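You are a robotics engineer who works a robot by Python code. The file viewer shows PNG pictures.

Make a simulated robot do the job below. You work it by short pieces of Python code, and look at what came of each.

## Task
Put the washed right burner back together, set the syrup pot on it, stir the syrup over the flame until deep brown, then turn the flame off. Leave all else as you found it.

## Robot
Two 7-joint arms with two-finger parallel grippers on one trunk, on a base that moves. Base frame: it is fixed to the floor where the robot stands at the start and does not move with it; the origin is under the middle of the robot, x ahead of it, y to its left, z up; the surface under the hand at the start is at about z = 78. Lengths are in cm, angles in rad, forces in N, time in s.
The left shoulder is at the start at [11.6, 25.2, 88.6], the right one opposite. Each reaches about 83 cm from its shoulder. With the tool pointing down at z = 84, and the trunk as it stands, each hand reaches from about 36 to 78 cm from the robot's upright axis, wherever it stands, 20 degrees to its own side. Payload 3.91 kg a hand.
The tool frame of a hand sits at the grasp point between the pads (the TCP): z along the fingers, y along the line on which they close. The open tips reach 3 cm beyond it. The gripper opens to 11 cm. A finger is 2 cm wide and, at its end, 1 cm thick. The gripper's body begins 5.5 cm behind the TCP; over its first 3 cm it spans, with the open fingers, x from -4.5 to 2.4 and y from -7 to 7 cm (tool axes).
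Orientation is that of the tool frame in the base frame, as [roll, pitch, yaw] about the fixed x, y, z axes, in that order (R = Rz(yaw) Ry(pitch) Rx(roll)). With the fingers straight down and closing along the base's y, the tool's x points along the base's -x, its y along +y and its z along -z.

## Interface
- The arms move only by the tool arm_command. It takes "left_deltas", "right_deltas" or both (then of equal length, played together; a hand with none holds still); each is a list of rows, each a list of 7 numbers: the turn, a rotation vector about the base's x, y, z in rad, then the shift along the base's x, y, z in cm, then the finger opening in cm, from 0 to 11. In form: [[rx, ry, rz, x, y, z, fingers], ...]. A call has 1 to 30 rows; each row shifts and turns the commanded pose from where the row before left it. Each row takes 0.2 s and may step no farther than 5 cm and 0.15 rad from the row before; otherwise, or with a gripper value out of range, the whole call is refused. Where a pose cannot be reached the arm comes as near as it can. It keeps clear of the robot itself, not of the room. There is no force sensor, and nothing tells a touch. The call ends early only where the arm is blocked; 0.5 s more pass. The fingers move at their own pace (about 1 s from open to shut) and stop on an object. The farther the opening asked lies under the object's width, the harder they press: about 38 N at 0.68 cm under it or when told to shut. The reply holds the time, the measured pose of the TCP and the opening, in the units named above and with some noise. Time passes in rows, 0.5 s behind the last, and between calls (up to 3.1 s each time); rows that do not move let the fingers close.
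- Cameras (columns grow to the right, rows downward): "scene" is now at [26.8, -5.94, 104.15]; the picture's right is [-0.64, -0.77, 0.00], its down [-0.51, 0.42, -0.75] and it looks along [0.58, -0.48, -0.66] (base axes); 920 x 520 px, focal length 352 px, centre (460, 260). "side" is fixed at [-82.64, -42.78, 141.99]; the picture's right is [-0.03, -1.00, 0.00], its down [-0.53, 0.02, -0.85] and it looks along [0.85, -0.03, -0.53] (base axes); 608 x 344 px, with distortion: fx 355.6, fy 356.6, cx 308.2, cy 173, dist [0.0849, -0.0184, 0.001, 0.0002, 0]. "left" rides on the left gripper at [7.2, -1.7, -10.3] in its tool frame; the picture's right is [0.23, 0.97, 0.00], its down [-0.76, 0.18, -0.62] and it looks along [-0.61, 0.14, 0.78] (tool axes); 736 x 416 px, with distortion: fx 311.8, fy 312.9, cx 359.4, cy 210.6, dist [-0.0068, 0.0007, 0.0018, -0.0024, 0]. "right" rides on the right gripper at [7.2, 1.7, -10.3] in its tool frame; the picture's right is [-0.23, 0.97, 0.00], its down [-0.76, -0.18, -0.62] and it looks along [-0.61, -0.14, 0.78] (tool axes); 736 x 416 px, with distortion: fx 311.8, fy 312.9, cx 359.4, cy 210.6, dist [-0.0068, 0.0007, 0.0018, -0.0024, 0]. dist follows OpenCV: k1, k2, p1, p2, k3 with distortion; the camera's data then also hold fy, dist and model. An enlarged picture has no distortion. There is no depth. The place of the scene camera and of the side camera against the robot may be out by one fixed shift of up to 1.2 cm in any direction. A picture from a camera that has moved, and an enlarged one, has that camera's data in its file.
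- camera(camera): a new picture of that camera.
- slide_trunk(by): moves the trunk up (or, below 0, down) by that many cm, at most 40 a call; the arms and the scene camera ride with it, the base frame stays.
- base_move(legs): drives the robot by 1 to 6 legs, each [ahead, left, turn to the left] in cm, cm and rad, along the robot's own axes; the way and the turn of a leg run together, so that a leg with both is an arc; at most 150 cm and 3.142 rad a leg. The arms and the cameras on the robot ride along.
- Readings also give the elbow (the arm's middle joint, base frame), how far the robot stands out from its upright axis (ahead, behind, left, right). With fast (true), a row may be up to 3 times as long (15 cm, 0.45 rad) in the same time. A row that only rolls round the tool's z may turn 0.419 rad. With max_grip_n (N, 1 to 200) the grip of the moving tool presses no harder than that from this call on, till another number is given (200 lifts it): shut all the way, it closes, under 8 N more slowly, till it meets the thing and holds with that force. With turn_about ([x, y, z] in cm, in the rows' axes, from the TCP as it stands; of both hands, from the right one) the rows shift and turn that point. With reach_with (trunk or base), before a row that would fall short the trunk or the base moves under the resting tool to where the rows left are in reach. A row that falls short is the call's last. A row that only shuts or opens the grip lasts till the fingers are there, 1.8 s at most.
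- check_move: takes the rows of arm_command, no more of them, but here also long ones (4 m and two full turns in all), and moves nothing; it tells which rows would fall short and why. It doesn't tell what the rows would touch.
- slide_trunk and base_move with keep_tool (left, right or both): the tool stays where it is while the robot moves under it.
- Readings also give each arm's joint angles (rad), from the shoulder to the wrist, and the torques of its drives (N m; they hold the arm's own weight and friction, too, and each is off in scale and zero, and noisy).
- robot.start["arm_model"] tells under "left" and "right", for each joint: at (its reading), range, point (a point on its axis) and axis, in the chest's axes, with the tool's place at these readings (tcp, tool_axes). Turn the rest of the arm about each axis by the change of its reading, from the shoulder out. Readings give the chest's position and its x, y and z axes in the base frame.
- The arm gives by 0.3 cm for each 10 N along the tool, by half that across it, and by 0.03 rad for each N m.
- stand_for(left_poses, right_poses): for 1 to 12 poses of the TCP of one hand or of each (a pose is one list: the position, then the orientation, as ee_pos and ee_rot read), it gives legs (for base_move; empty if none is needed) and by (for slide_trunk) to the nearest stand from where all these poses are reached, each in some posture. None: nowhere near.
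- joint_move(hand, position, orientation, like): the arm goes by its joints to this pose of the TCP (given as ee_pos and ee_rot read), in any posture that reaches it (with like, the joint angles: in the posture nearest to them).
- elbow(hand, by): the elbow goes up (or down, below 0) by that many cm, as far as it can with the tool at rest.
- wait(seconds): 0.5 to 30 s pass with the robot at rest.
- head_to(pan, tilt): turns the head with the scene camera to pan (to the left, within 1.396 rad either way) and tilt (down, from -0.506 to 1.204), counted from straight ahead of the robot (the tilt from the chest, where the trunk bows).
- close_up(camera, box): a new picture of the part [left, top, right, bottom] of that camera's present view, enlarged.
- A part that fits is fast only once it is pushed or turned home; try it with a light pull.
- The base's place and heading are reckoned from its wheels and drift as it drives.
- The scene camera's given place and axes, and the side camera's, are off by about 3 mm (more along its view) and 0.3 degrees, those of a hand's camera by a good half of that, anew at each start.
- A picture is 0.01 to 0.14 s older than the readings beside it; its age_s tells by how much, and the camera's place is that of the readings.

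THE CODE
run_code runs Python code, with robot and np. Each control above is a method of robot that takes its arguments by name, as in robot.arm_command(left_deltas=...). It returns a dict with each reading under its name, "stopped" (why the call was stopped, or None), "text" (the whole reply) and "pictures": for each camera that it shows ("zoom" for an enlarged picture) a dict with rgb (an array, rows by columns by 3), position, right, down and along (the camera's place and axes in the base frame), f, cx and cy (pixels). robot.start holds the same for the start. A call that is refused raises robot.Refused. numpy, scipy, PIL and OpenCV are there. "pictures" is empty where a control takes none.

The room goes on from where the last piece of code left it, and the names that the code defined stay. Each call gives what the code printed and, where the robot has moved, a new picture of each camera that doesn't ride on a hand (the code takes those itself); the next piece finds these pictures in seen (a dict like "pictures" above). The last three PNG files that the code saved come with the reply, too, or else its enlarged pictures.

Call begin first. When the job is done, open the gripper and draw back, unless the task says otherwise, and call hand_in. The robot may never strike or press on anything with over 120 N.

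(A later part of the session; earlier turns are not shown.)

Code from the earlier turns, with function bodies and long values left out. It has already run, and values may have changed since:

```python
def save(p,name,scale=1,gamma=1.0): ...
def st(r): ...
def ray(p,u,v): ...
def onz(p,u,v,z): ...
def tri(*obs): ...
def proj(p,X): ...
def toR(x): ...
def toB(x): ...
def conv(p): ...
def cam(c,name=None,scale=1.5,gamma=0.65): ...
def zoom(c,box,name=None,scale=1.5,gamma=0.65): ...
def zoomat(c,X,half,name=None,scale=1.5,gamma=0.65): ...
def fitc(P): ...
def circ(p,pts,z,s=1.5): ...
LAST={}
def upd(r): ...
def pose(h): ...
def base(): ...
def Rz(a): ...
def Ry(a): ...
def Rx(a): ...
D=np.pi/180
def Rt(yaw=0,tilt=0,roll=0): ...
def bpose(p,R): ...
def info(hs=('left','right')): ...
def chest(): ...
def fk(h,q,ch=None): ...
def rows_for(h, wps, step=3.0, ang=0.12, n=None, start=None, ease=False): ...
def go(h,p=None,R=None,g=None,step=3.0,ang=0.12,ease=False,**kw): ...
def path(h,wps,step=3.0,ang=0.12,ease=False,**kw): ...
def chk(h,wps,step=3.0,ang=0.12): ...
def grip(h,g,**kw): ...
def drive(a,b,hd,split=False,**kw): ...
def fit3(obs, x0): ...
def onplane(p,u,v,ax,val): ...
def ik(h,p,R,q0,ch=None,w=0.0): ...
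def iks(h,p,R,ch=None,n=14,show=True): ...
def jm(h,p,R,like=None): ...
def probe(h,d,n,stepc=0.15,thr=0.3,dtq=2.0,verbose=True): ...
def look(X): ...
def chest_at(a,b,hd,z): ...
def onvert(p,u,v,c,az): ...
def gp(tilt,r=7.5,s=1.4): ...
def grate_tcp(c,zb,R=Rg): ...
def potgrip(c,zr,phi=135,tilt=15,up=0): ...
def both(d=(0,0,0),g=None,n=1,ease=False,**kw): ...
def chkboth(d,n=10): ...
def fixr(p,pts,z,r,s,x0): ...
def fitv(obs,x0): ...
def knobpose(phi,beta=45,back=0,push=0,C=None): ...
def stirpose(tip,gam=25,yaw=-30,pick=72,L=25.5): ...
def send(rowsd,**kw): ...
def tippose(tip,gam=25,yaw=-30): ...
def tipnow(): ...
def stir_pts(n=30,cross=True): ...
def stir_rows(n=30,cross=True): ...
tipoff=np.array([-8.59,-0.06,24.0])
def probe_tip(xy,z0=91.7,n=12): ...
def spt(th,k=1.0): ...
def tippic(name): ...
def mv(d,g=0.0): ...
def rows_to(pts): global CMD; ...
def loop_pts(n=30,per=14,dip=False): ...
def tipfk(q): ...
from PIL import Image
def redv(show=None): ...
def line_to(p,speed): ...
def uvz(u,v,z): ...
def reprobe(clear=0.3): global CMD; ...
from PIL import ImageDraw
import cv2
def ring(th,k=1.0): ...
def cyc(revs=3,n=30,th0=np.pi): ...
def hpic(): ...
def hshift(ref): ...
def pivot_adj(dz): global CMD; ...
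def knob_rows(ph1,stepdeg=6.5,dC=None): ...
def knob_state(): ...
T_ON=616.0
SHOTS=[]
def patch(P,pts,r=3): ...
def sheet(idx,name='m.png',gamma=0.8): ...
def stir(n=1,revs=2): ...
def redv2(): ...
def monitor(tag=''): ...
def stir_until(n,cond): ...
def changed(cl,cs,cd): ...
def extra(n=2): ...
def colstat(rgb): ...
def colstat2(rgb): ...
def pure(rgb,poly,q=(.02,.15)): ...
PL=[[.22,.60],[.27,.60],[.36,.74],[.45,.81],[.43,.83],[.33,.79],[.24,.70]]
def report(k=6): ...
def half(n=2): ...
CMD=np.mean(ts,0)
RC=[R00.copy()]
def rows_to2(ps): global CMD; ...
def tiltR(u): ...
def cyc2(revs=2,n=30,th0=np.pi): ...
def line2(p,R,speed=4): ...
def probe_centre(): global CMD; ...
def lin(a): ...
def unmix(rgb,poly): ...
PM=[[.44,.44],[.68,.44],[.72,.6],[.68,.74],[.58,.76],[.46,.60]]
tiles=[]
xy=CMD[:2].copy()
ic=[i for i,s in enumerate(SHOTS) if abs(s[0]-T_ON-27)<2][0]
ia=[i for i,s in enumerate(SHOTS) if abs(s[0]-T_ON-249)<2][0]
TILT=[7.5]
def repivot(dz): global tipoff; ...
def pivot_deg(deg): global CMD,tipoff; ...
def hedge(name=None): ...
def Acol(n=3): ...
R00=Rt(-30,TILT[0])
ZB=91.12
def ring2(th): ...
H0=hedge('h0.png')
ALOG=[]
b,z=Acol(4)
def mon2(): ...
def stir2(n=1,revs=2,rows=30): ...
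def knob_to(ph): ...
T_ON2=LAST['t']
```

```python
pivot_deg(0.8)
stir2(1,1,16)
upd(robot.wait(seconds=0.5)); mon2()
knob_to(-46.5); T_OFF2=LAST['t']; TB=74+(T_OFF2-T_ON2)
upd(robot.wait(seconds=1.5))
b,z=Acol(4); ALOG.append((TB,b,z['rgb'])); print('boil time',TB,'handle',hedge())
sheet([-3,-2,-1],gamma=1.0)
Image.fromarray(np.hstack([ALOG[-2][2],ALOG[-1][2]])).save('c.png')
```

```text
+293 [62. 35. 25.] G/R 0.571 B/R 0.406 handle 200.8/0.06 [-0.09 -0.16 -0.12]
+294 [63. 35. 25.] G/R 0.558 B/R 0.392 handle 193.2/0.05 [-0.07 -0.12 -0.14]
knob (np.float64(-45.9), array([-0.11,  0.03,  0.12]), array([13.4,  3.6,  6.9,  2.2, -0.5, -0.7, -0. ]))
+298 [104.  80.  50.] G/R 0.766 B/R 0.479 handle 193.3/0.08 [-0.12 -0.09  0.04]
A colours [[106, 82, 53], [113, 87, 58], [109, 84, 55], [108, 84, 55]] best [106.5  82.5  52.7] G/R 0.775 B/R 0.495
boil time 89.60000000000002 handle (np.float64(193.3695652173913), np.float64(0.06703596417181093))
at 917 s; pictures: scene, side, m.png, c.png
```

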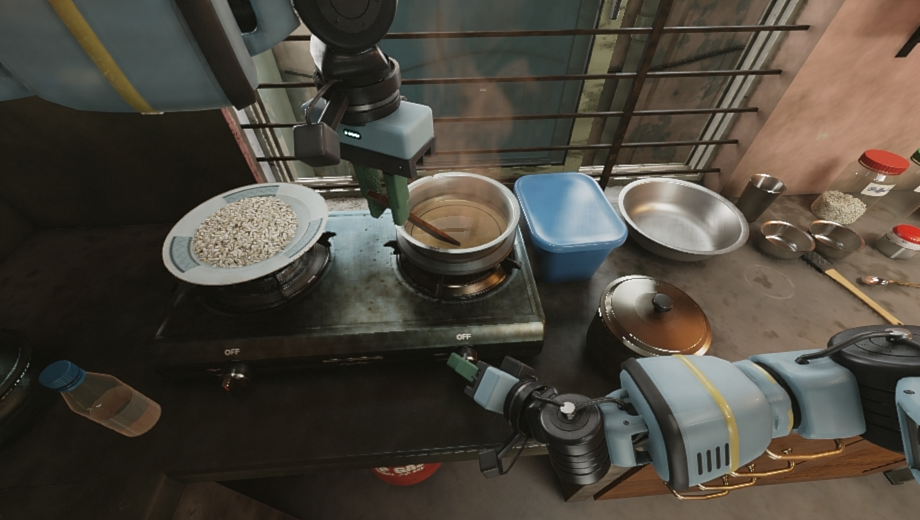

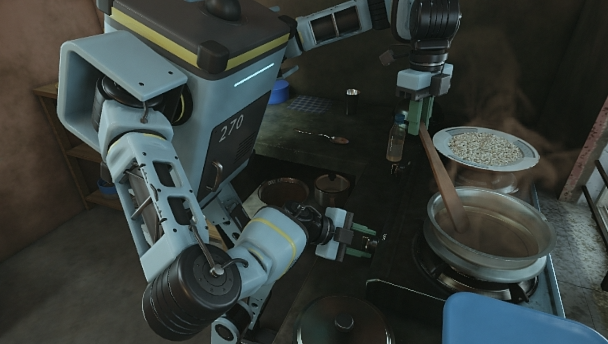

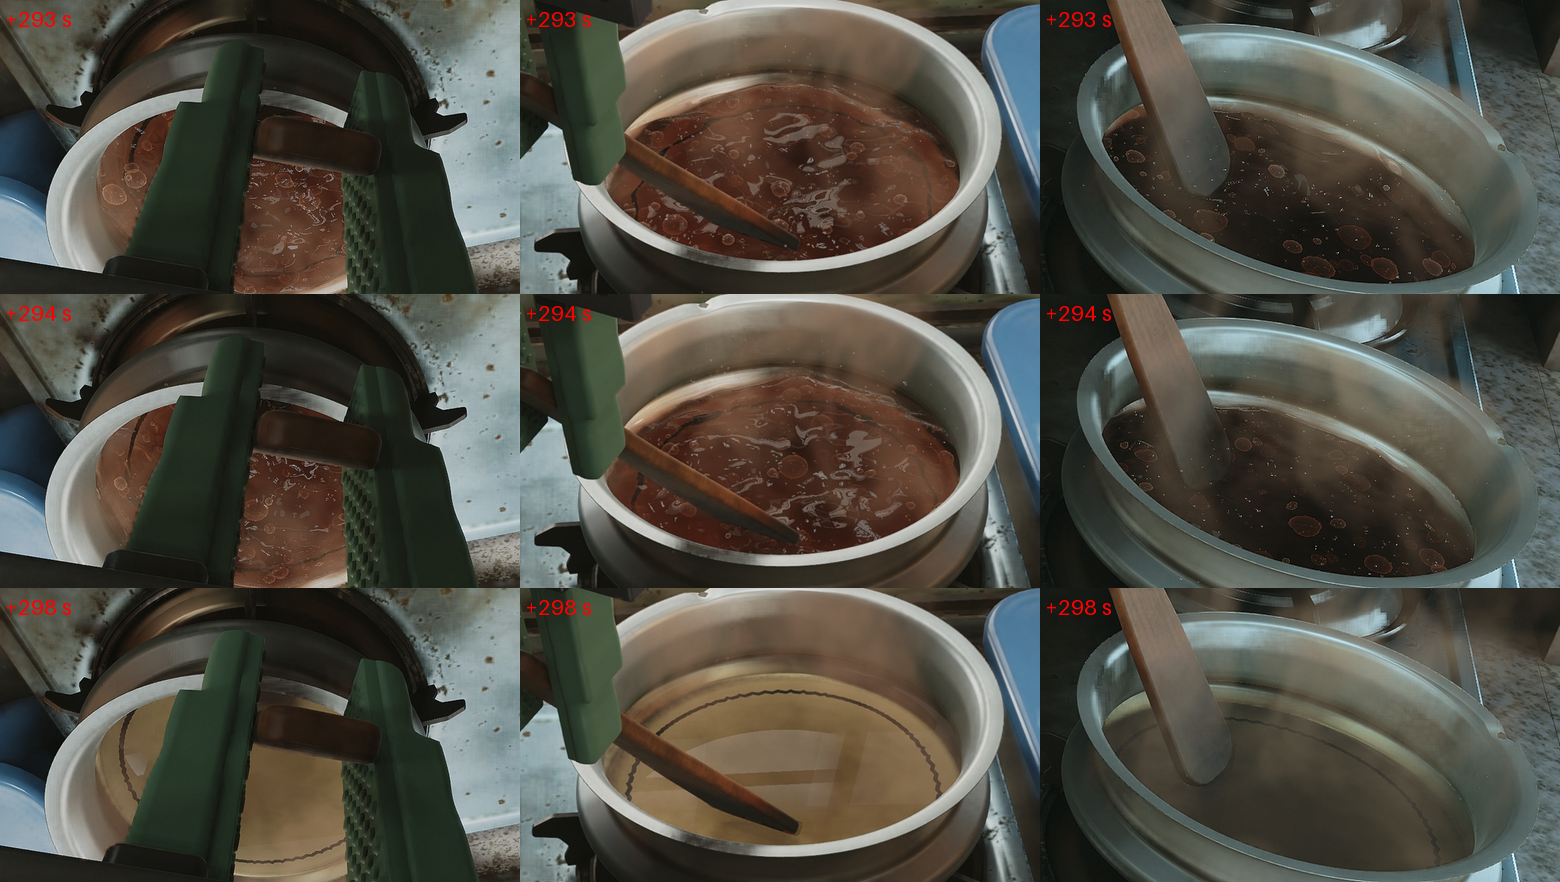

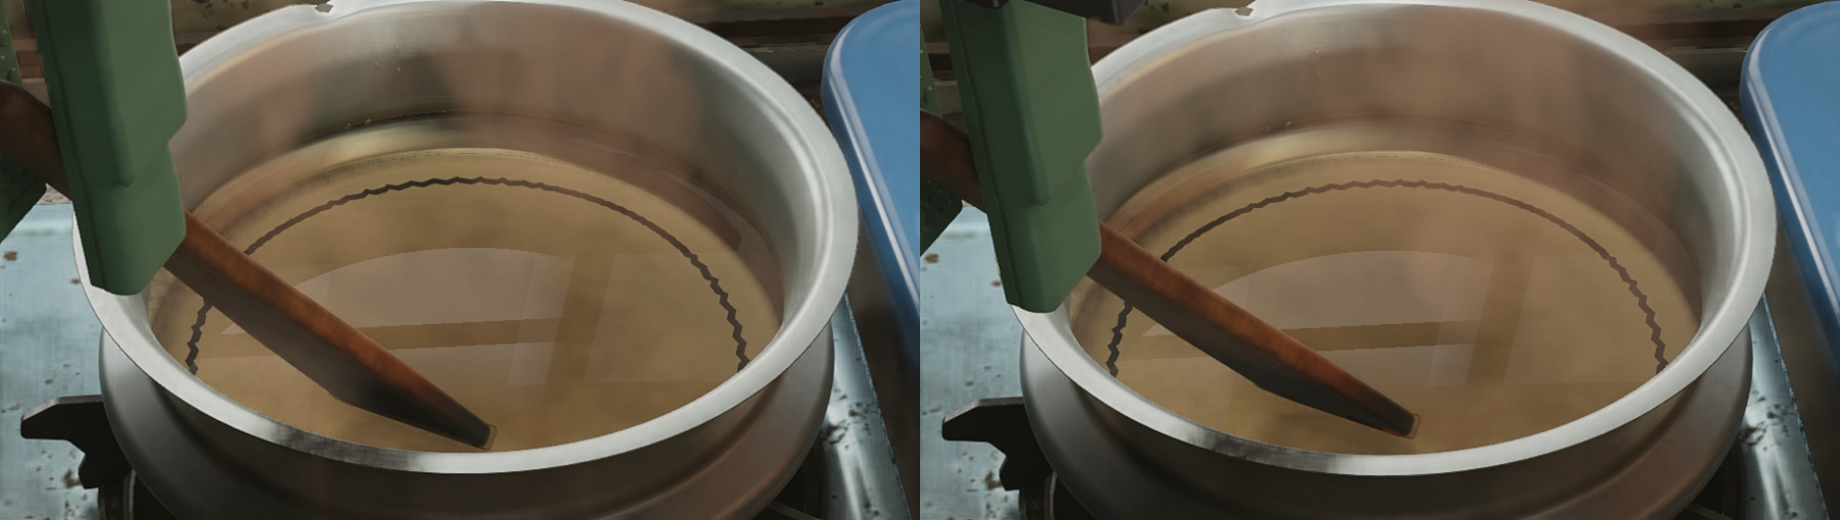

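```python
def fitR(rgb,poly):
    H,W=rgb.shape[:2]; a=lin(cv2.GaussianBlur(rgb,(0,0),1.5).astype(float))*1000
    m=np.zeros((H,W),np.uint8); cv2.fillPoly(m,[(np.array(poly)*[W,H]).astype(np.int32)],1); a=a[m>0]
    hl=a[:,2]/a[:,1]
    a=a[(hl<np.percentile(hl,65))]
    o=np.argsort(a[:,2]); lo=a[o[:int(.4*len(o))]]
    return lo.mean(0)
regs={'mid':PM,'nearR':[[.60,.70],[.74,.66],[.70,.78],[.58,.85],[.56,.80]],'nearL':PL}
for t,L_,S_,D_ in SHOTS:
    c0=colstat2(S_)
    if t-T_ON<145 or c0[1]/c0[0]>0.70 or 212<t-T_ON<280: continue
    s='+%3.0f '%(t-T_ON)
    for k,pl in regs.items():
        c=fitR(S_,pl); s+='| %s %s R0 %.0f '%(k,c.round(0).astype(int),c[0]-3.2*(c[2]-4))
    print(s)
idx=[i for i,s in enumerate(SHOTS) if any(abs(s[0]-T_ON-x)<0.6 for x in (191,198,205,208,282,293,294))]
tiles=[]
for i in idx:
    im=Image.fromarray(SHOTS[i][2]).crop((120,60,820,500)).resize((466,293),Image.LANCZOS); ImageDraw.Draw(im).text((5,5),'+%.0f'%(SHOTS[i][0]-T_ON),fill=(255,0,0),font_size=20); tiles.append(np.array(im))
while len(tiles)%3: tiles.append(np.zeros_like(tiles[0]))
Image.fromarray(np.vstack([np.hstack(tiles[i:i+3]) for i in range(0,len(tiles),3)])).save('m.png')
```

```text
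+158 | mid [108  50  23] R0 46 | nearR [110  49  22] R0 51 | nearL [150  77  39] R0 39 
+165 | mid [102  45  21] R0 48 | nearR [111  47  21] R0 57 | nearL [110  48  22] R0 51 
+178 | mid [67 23 10] R0 48 | nearR [63 20  8] R0 50 | nearL [110  43  19] R0 61 
+185 | mid [99 38 17] R0 56 | nearR [100  35  15] R0 64 | nearL [86 28 11] R0 63 
+191 | mid [84 29 13] R0 54 | nearR [98 35 16] R0 59 | nearL [71 18  7] R0 61 
+198 | mid [56 17  8] R0 43 | nearR [55 16  7] R0 45 | nearL [79 22  9] R0 63 
+201 | mid [70 24 11] R0 48 | nearR [75 26 12] R0 49 | nearL [71 21  9] R0 55 
+205 | mid [43 12  5] R0 39 | nearR [38 10  4] R0 37 | nearL [87 32 15] R0 52 
+208 | mid [47 13  6] R0 42 | nearR [51 14  6] R0 43 | nearL [71 22 10] R0 53 
+282 | mid [73 24 11] R0 51 | nearR [73 21  9] R0 56 | nearL [72 26 12] R0 45 
+293 | mid [42 13  7] R0 34 | nearR [39 11  5] R0 35 | nearL [48 11  5] R0 45 
+294 | mid [47 14  7] R0 38 | nearR [30  8  4] R0 30 | nearL [39  8  4] R0 40
at 917 s; pictures: m.png
```

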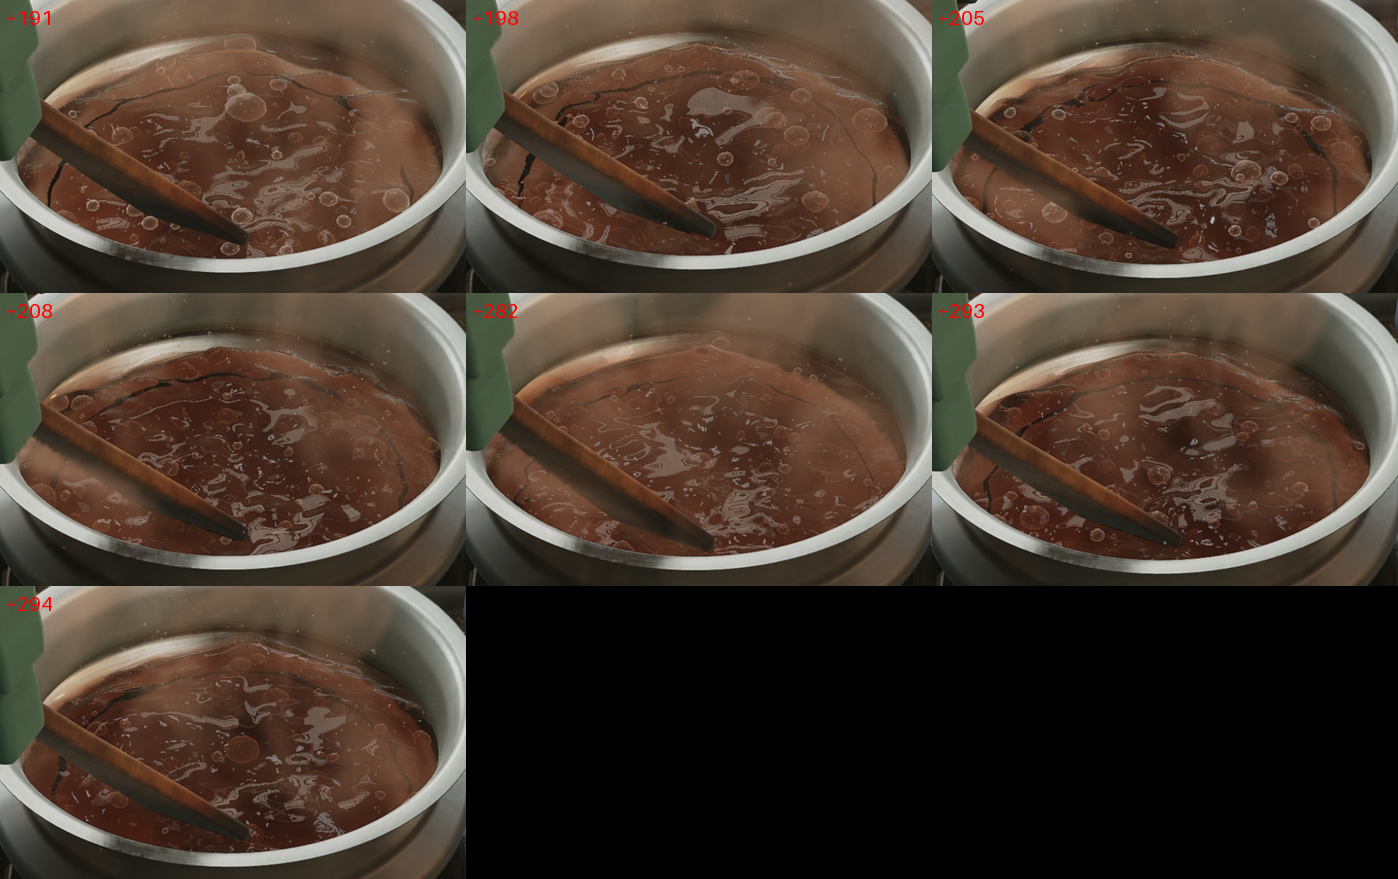

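```python
pivot_deg(0.5)
kr=knob_rows(44,8.0)+[[0,0,0,0,0,0,0.0]]*2+knob_rows(-2,8.0)
print(len(kr))
r=send({'left':rows_to2(cyc2(1,len(kr))),'right':kr}); print('knob',knob_state()); T_ON3=LAST['t']
mon2(); Rr=cam('right','r0.png',1.6,0.6)
upd(robot.wait(seconds=0.7)); mon2()
stir2(1,1,16); upd(robot.wait(seconds=0.5)); mon2()
sheet([-4,-3,-2,-1],gamma=1.0)
```

```text
20
knob (np.float64(-1.5), array([-0.08, -0.02,  0.17]), array([16. ,  2.1,  6.1,  0.5, -0.2, -1.4, -0.1]))
+305 [113.  87.  57.] G/R 0.767 B/R 0.506 handle 193.4/0.07 [ 0.06 -0.1  -0.07]
+306 [114.  88.  59.] G/R 0.772 B/R 0.518 handle 193.4/0.07 [ 0.05 -0.12 -0.06]
+309 [114.  88.  59.] G/R 0.771 B/R 0.515 handle 193.0/0.04 [-0.12 -0.02  0.09]
+310 [114.  88.  59.] G/R 0.771 B/R 0.515 handle 193.0/0.04 [-0.12 -0.02  0.07]
at 926 s; pictures: scene, side, r0.png, m.png
```

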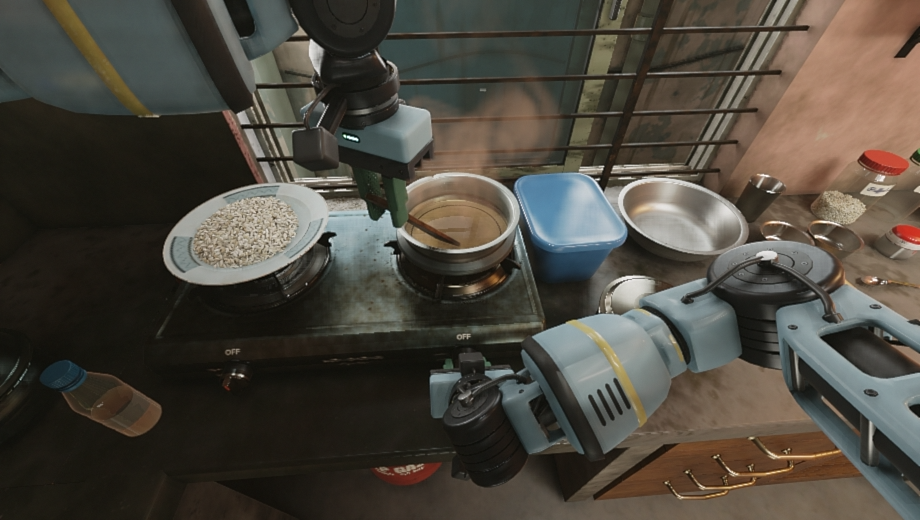

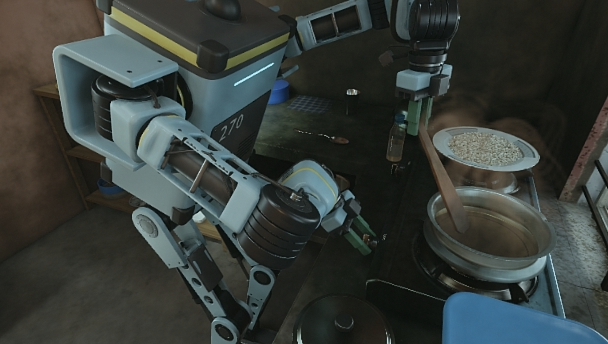

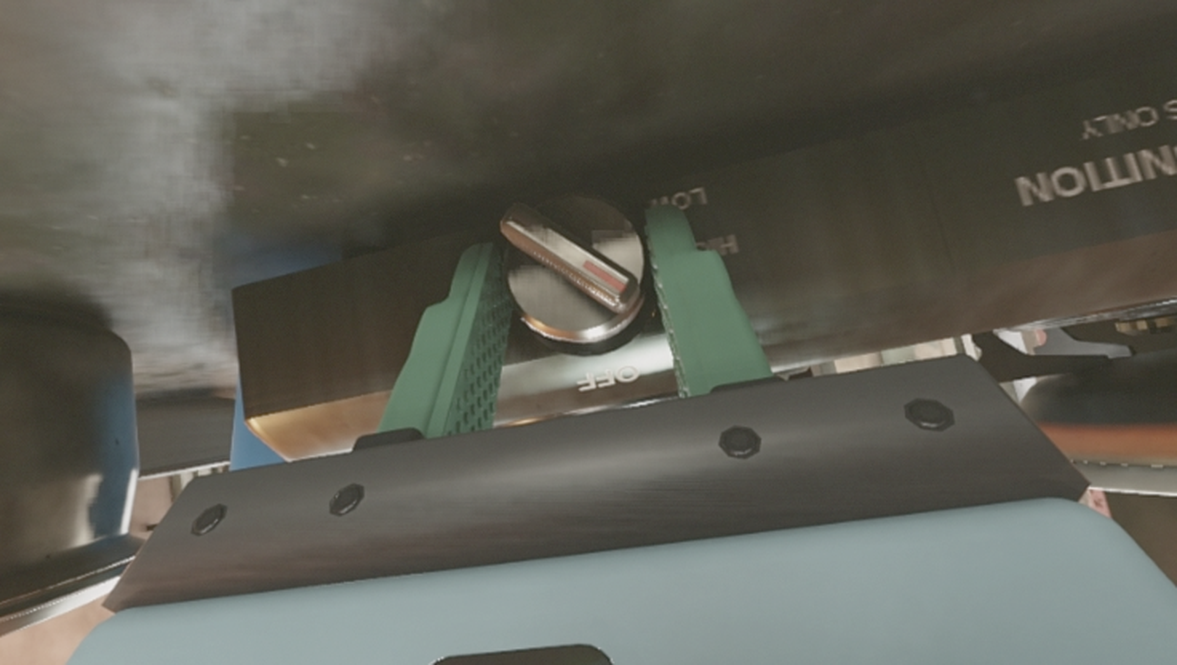

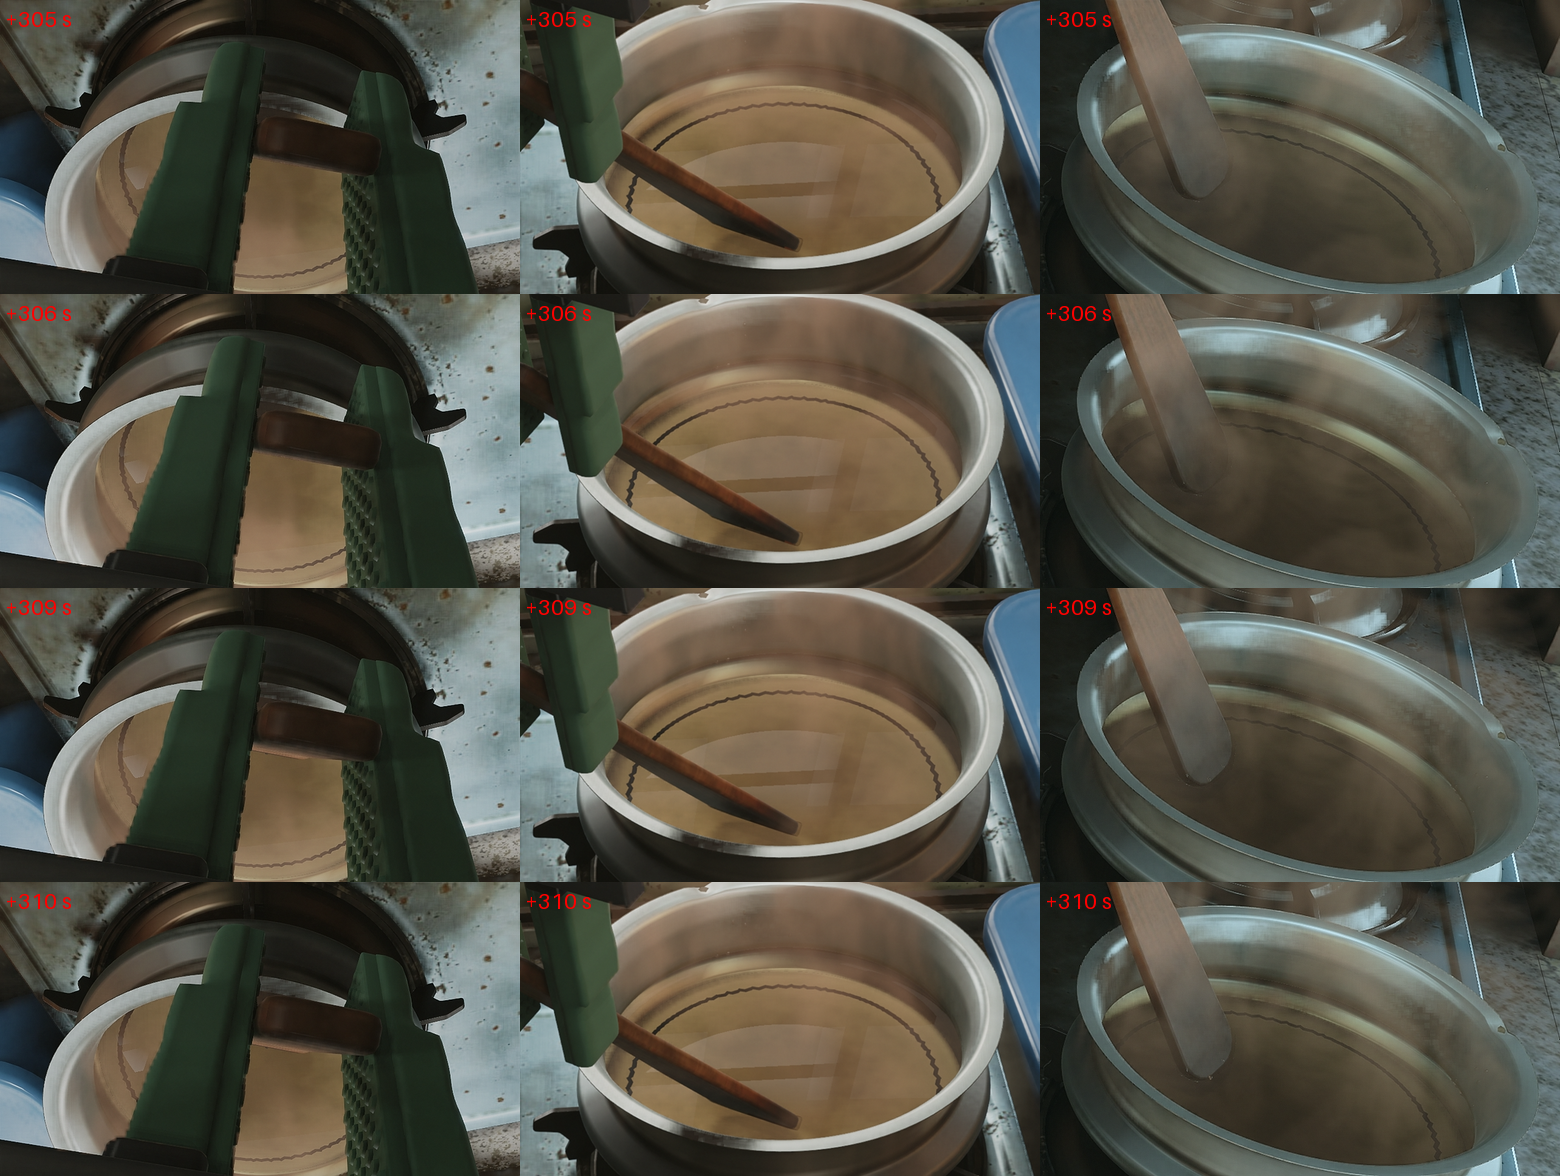

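```python
r=send({'right':knob_rows(-46.5,7.5)}); print('knob',knob_state())
b,z=Acol(3)
tt=[np.r_[CMD[:2],91.5]]
Z2=zoomat('scene',tt[0]+np.array([-0.7,0,0]),26,'z2.png',1.0,0.7)
```

```text
knob (np.float64(-45.8), array([-0.03,  0.01,  0.21]), array([13.6,  2.4,  7.2,  1.7, -0.6, -0.6,  0.1]))
A colours [[111, 85, 56], [103, 80, 49], [105, 82, 51]] best [102.7  79.6  49.4] G/R 0.774 B/R 0.481
at 928 s; pictures: scene, side, z2.png
```

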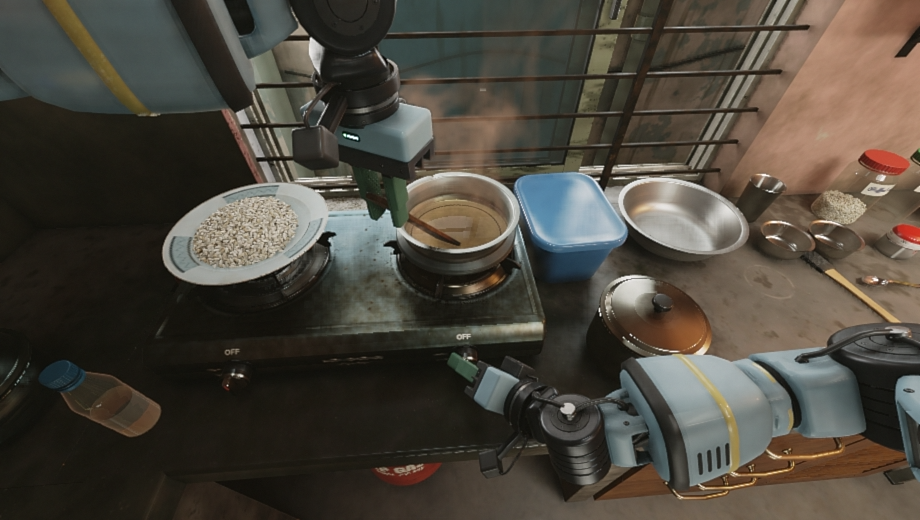

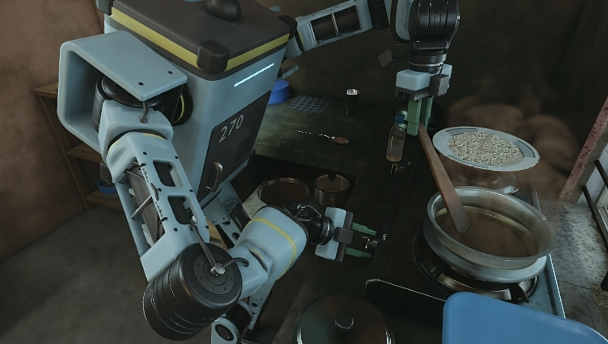

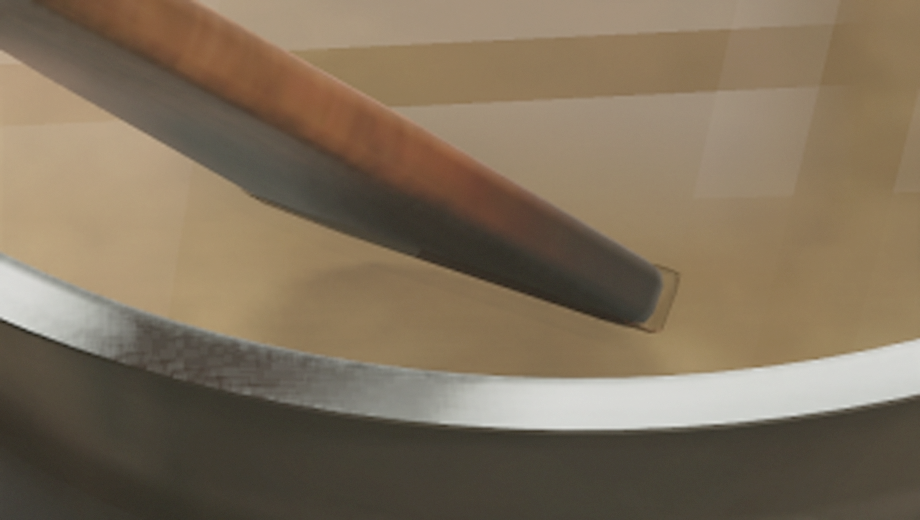

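```python
line2(uvz(0.8,0,91.4),R00,3)
line2(uvz(0.8,0,94.5),R00,3)
tiles=[]
def tile(z,txt,g=0.8,size=(690,390)):
    im=Image.fromarray((255*(z['rgb']/255.)**g).astype(np.uint8)).resize(size,Image.LANCZOS); ImageDraw.Draw(im).text((5,5),txt,fill=(255,0,0),font_size=22); return np.array(im)
tiles.append(tile(zoomat('side',CMD,22),'side %.0f'%LAST['t'],0.6))
tiles.append(tile(zoomat('scene',CMD+np.array([-0.7,0,0]),30),'scene %.0f'%LAST['t'],0.7))
for i in range(4):
    upd(robot.wait(seconds=30)); b,z=Acol(2); tiles.append(tile(z,'%.0f'%LAST['t'],1.0))
Image.fromarray(np.vstack([np.hstack(tiles[0:2]),np.hstack(tiles[2:4]),np.hstack(tiles[4:6])])).save('m.png')
```

```text
A colours [[74, 45, 30], [74, 45, 31]] best [74.1 44.8 30.5] G/R 0.604 B/R 0.411
A colours [[76, 46, 32], [76, 46, 32]] best [75.7 46.3 31.8] G/R 0.611 B/R 0.419
A colours [[75, 46, 31], [75, 46, 31]] best [74.6 45.7 31.5] G/R 0.613 B/R 0.422
A colours [[106, 74, 55], [106, 74, 55]] best [105.8  74.2  54.7] G/R 0.702 B/R 0.517
at 1054 s; pictures: scene, side, m.png
```

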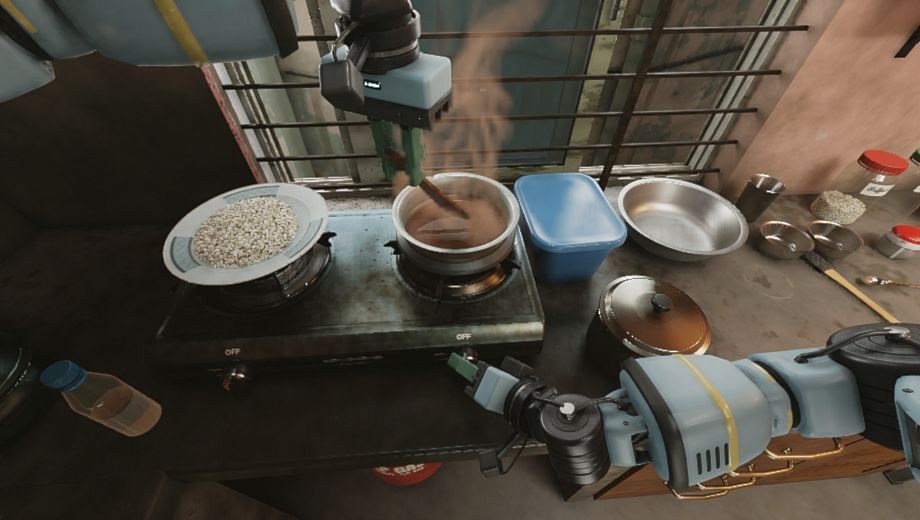

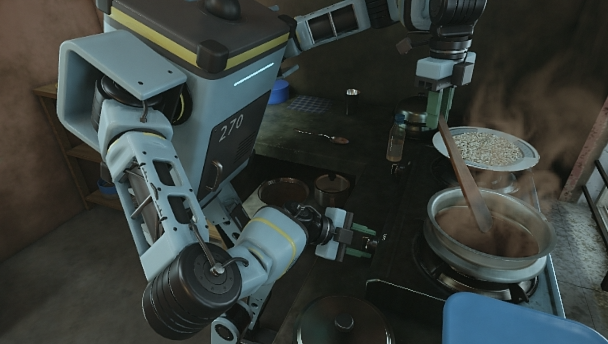

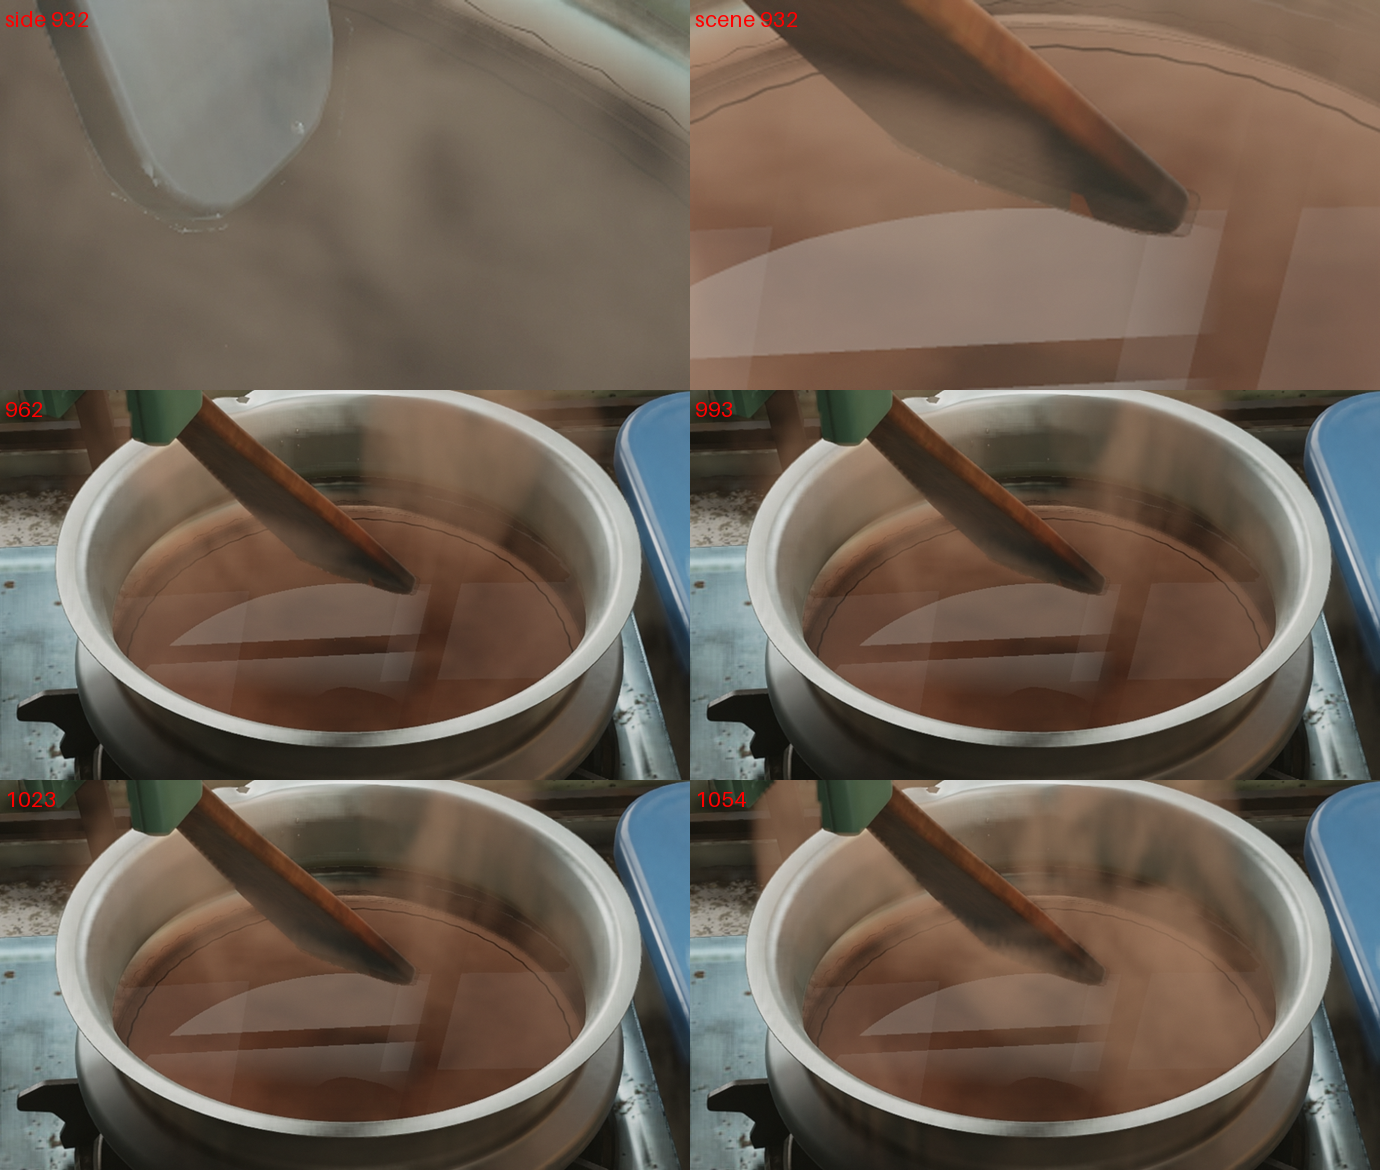

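```python
line2(uvz(-1.0,2.5,99.5),R00,3)
def composite(c,box,n=8,dt=1.0):
    ims=[]
    for i in range(n):
        ims.append(cv2.GaussianBlur(zoom(c,box)['rgb'],(0,0),1.0).astype(float)); upd(robot.wait(seconds=dt))
    ims=np.array(ims); k=np.array([cv2.GaussianBlur(a[...,2],(0,0),5) for a in ims]).argmin(0)
    return np.take_along_axis(ims,k[None,...,None],0)[0].astype(np.uint8)
CS=composite('scene',[380,175,530,260],10)
CL=composite('left',[200,110,460,257],6)
ic=[i for i,s in enumerate(SHOTS) if abs(s[0]-T_ON-27)<2][0]; cold=SHOTS[ic][2]
Image.fromarray(np.hstack([cold,CS])).save('c.png'); Image.fromarray(cv2.resize(CL,None,fx=1.5,fy=1.5)).save('l1.png')
for (x,y) in [(690,250),(680,390),(560,430),(400,205),(640,230),(230,385)]:
    a=np.median(cold[y-8:y+8,x-12:x+12].reshape(-1,3),0); b=np.median(CS[y-8:y+8,x-12:x+12].reshape(-1,3),0); fl=lin(np.array([26,25,20.]))
    print((x,y),a,b,np.round(-np.log(np.maximum(lin(b)-fl,1e-4)/(lin(a)-fl)),2))
```

```text
(690, 250) [131. 123. 108.] [115.  82.  61.] [0.3  0.94 1.32]
(680, 390) [115. 105.  89.] [98. 67. 48.] [0.37 1.07 1.48]
(560, 430) [111.  98.  80.] [91. 60. 42.] [0.46 1.19 1.59]
(400, 205) [128. 119. 103.] [135. 101.  77.] [-0.12  0.38  0.67]
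(640, 230) [133. 124. 108.] [128.  94.  71.] [0.09 0.64 0.96]
(230, 385) [145. 134. 118.] [106.  75.  59.] [0.71 1.35 1.6 ]
at 1072 s; pictures: scene, side, c.png, l1.png
```

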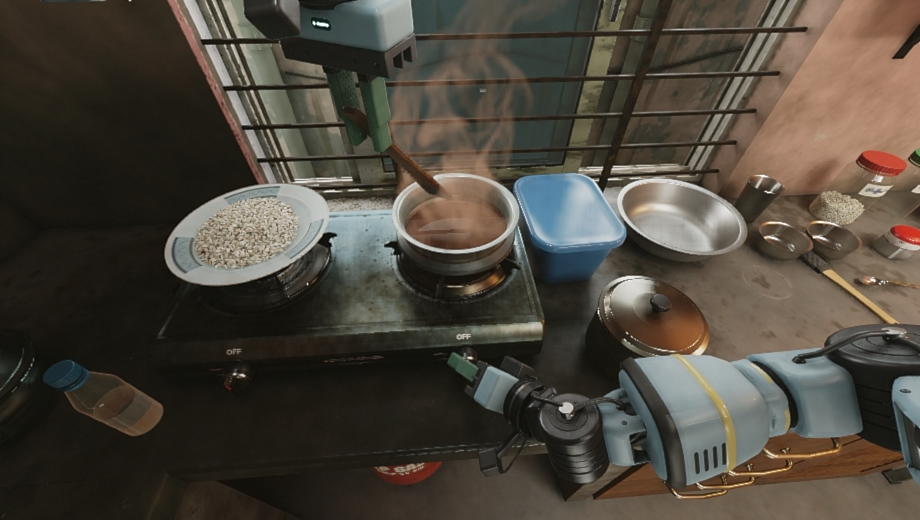

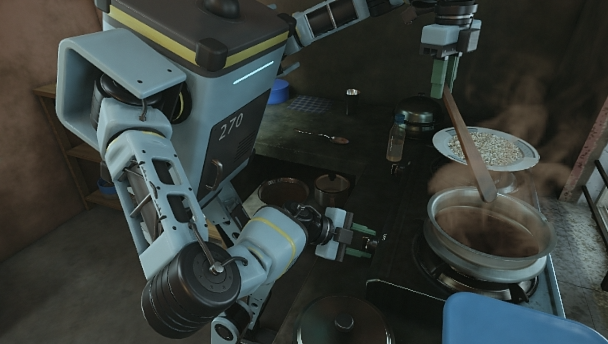

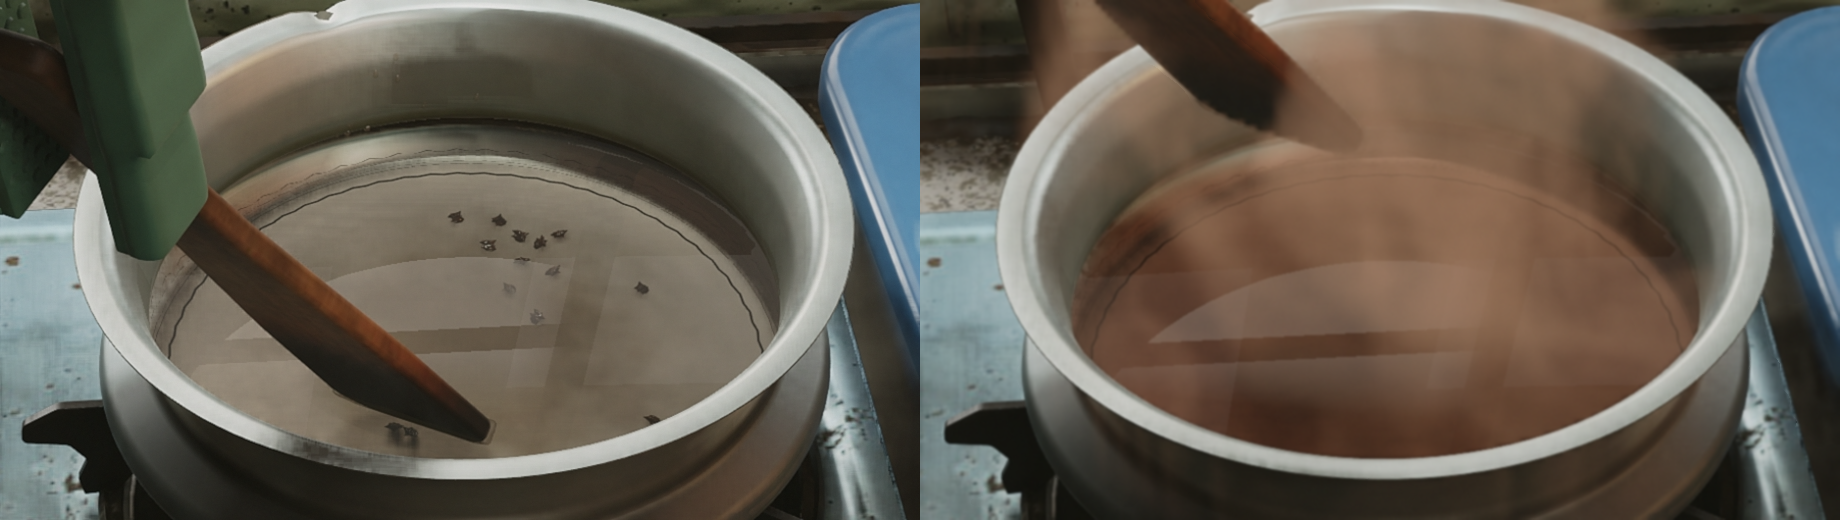

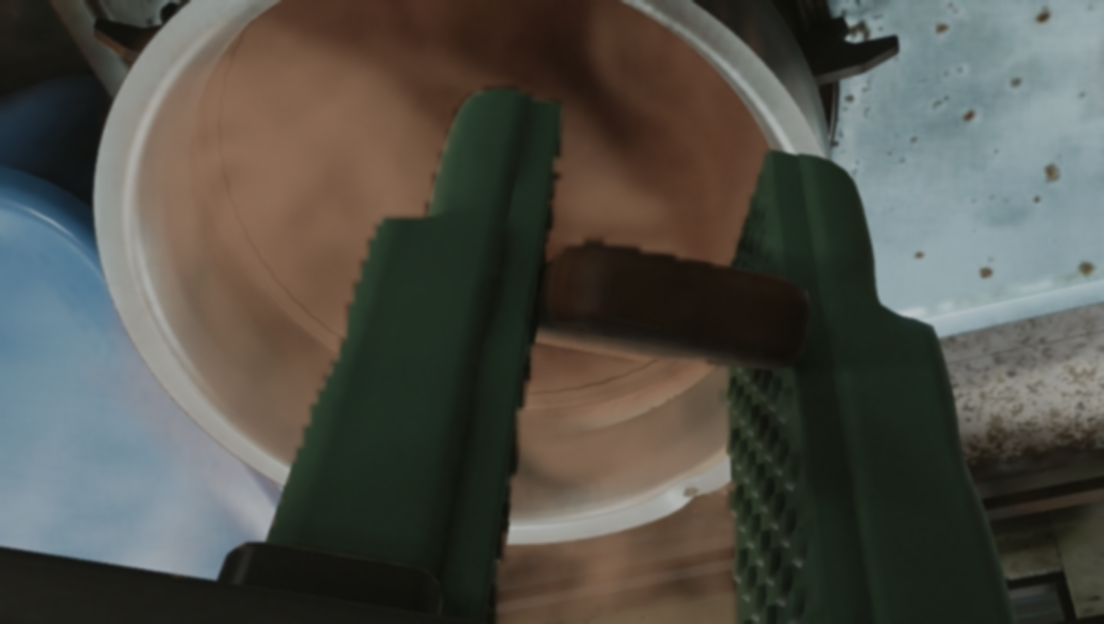

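```python
PG=[[.28,.70],[.40,.775],[.62,.775],[.76,.72],[.70,.80],[.56,.86],[.40,.84]]
def gauge(n=5):
    out=[]; best=None
    base_=uvz(-1.0,2.5,99.5)
    for i in range(n):
        line2(base_+np.array([0,0.8*(i%2),0.5*(i%2)]),R00,2); upd(robot.wait(seconds=1.5))
        z=zoom('scene',[380,175,530,260]); c=fitR(z['rgb'],PG); out.append(np.r_[c,c[0]-2.5*(c[2]-4)])
        if best is None or c[2]<best[0]: best=(c[2],z['rgb'])
    out=np.array(out); print(out.round(1).tolist()); return out,best[1]
GL=[]; g,im=gauge(5); GL.append((90,g,im))
pivot_deg(0.3)
line2(uvz(0.8,0,95),R00,4); line2(uvz(0.8,0,91.6),R00,3); line2(*ring2(np.pi))
knob_to(44); T_ON4=LAST['t']
F0=zoom('right',[260,110,480,270],'f0.png',1.0,0.7)
stir2(1,1,16); upd(robot.wait(seconds=0.6)); mon2()
sheet([-3,-2,-1],gamma=1.0); Image.fromarray(im).save('c.png')
```

```text
[[54.4, 19.9, 9.0, 42.0], [73.7, 29.0, 13.5, 50.0], [64.3, 24.3, 11.2, 46.4], [78.3, 29.5, 13.3, 55.1], [59.9, 21.5, 9.7, 45.7]]
knob (np.float64(44.2), array([-0.11,  0.09,  0.09]), array([16. ,  0.1,  5.5, -0.6, -0. , -2. ,  0. ]))
+476 [78. 43. 29.] G/R 0.552 B/R 0.369 handle 193.0/0.05 [-0.13 -0.1   0.01]
+480 [84. 47. 32.] G/R 0.559 B/R 0.377 handle 193.2/0.05 [-0.14 -0.09 -0.01]
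+481 [77. 42. 28.] G/R 0.548 B/R 0.369 handle 193.2/0.04 [-0.13 -0.06 -0.01]
at 1097 s; pictures: scene, side, f0.png, m.png, c.png
```

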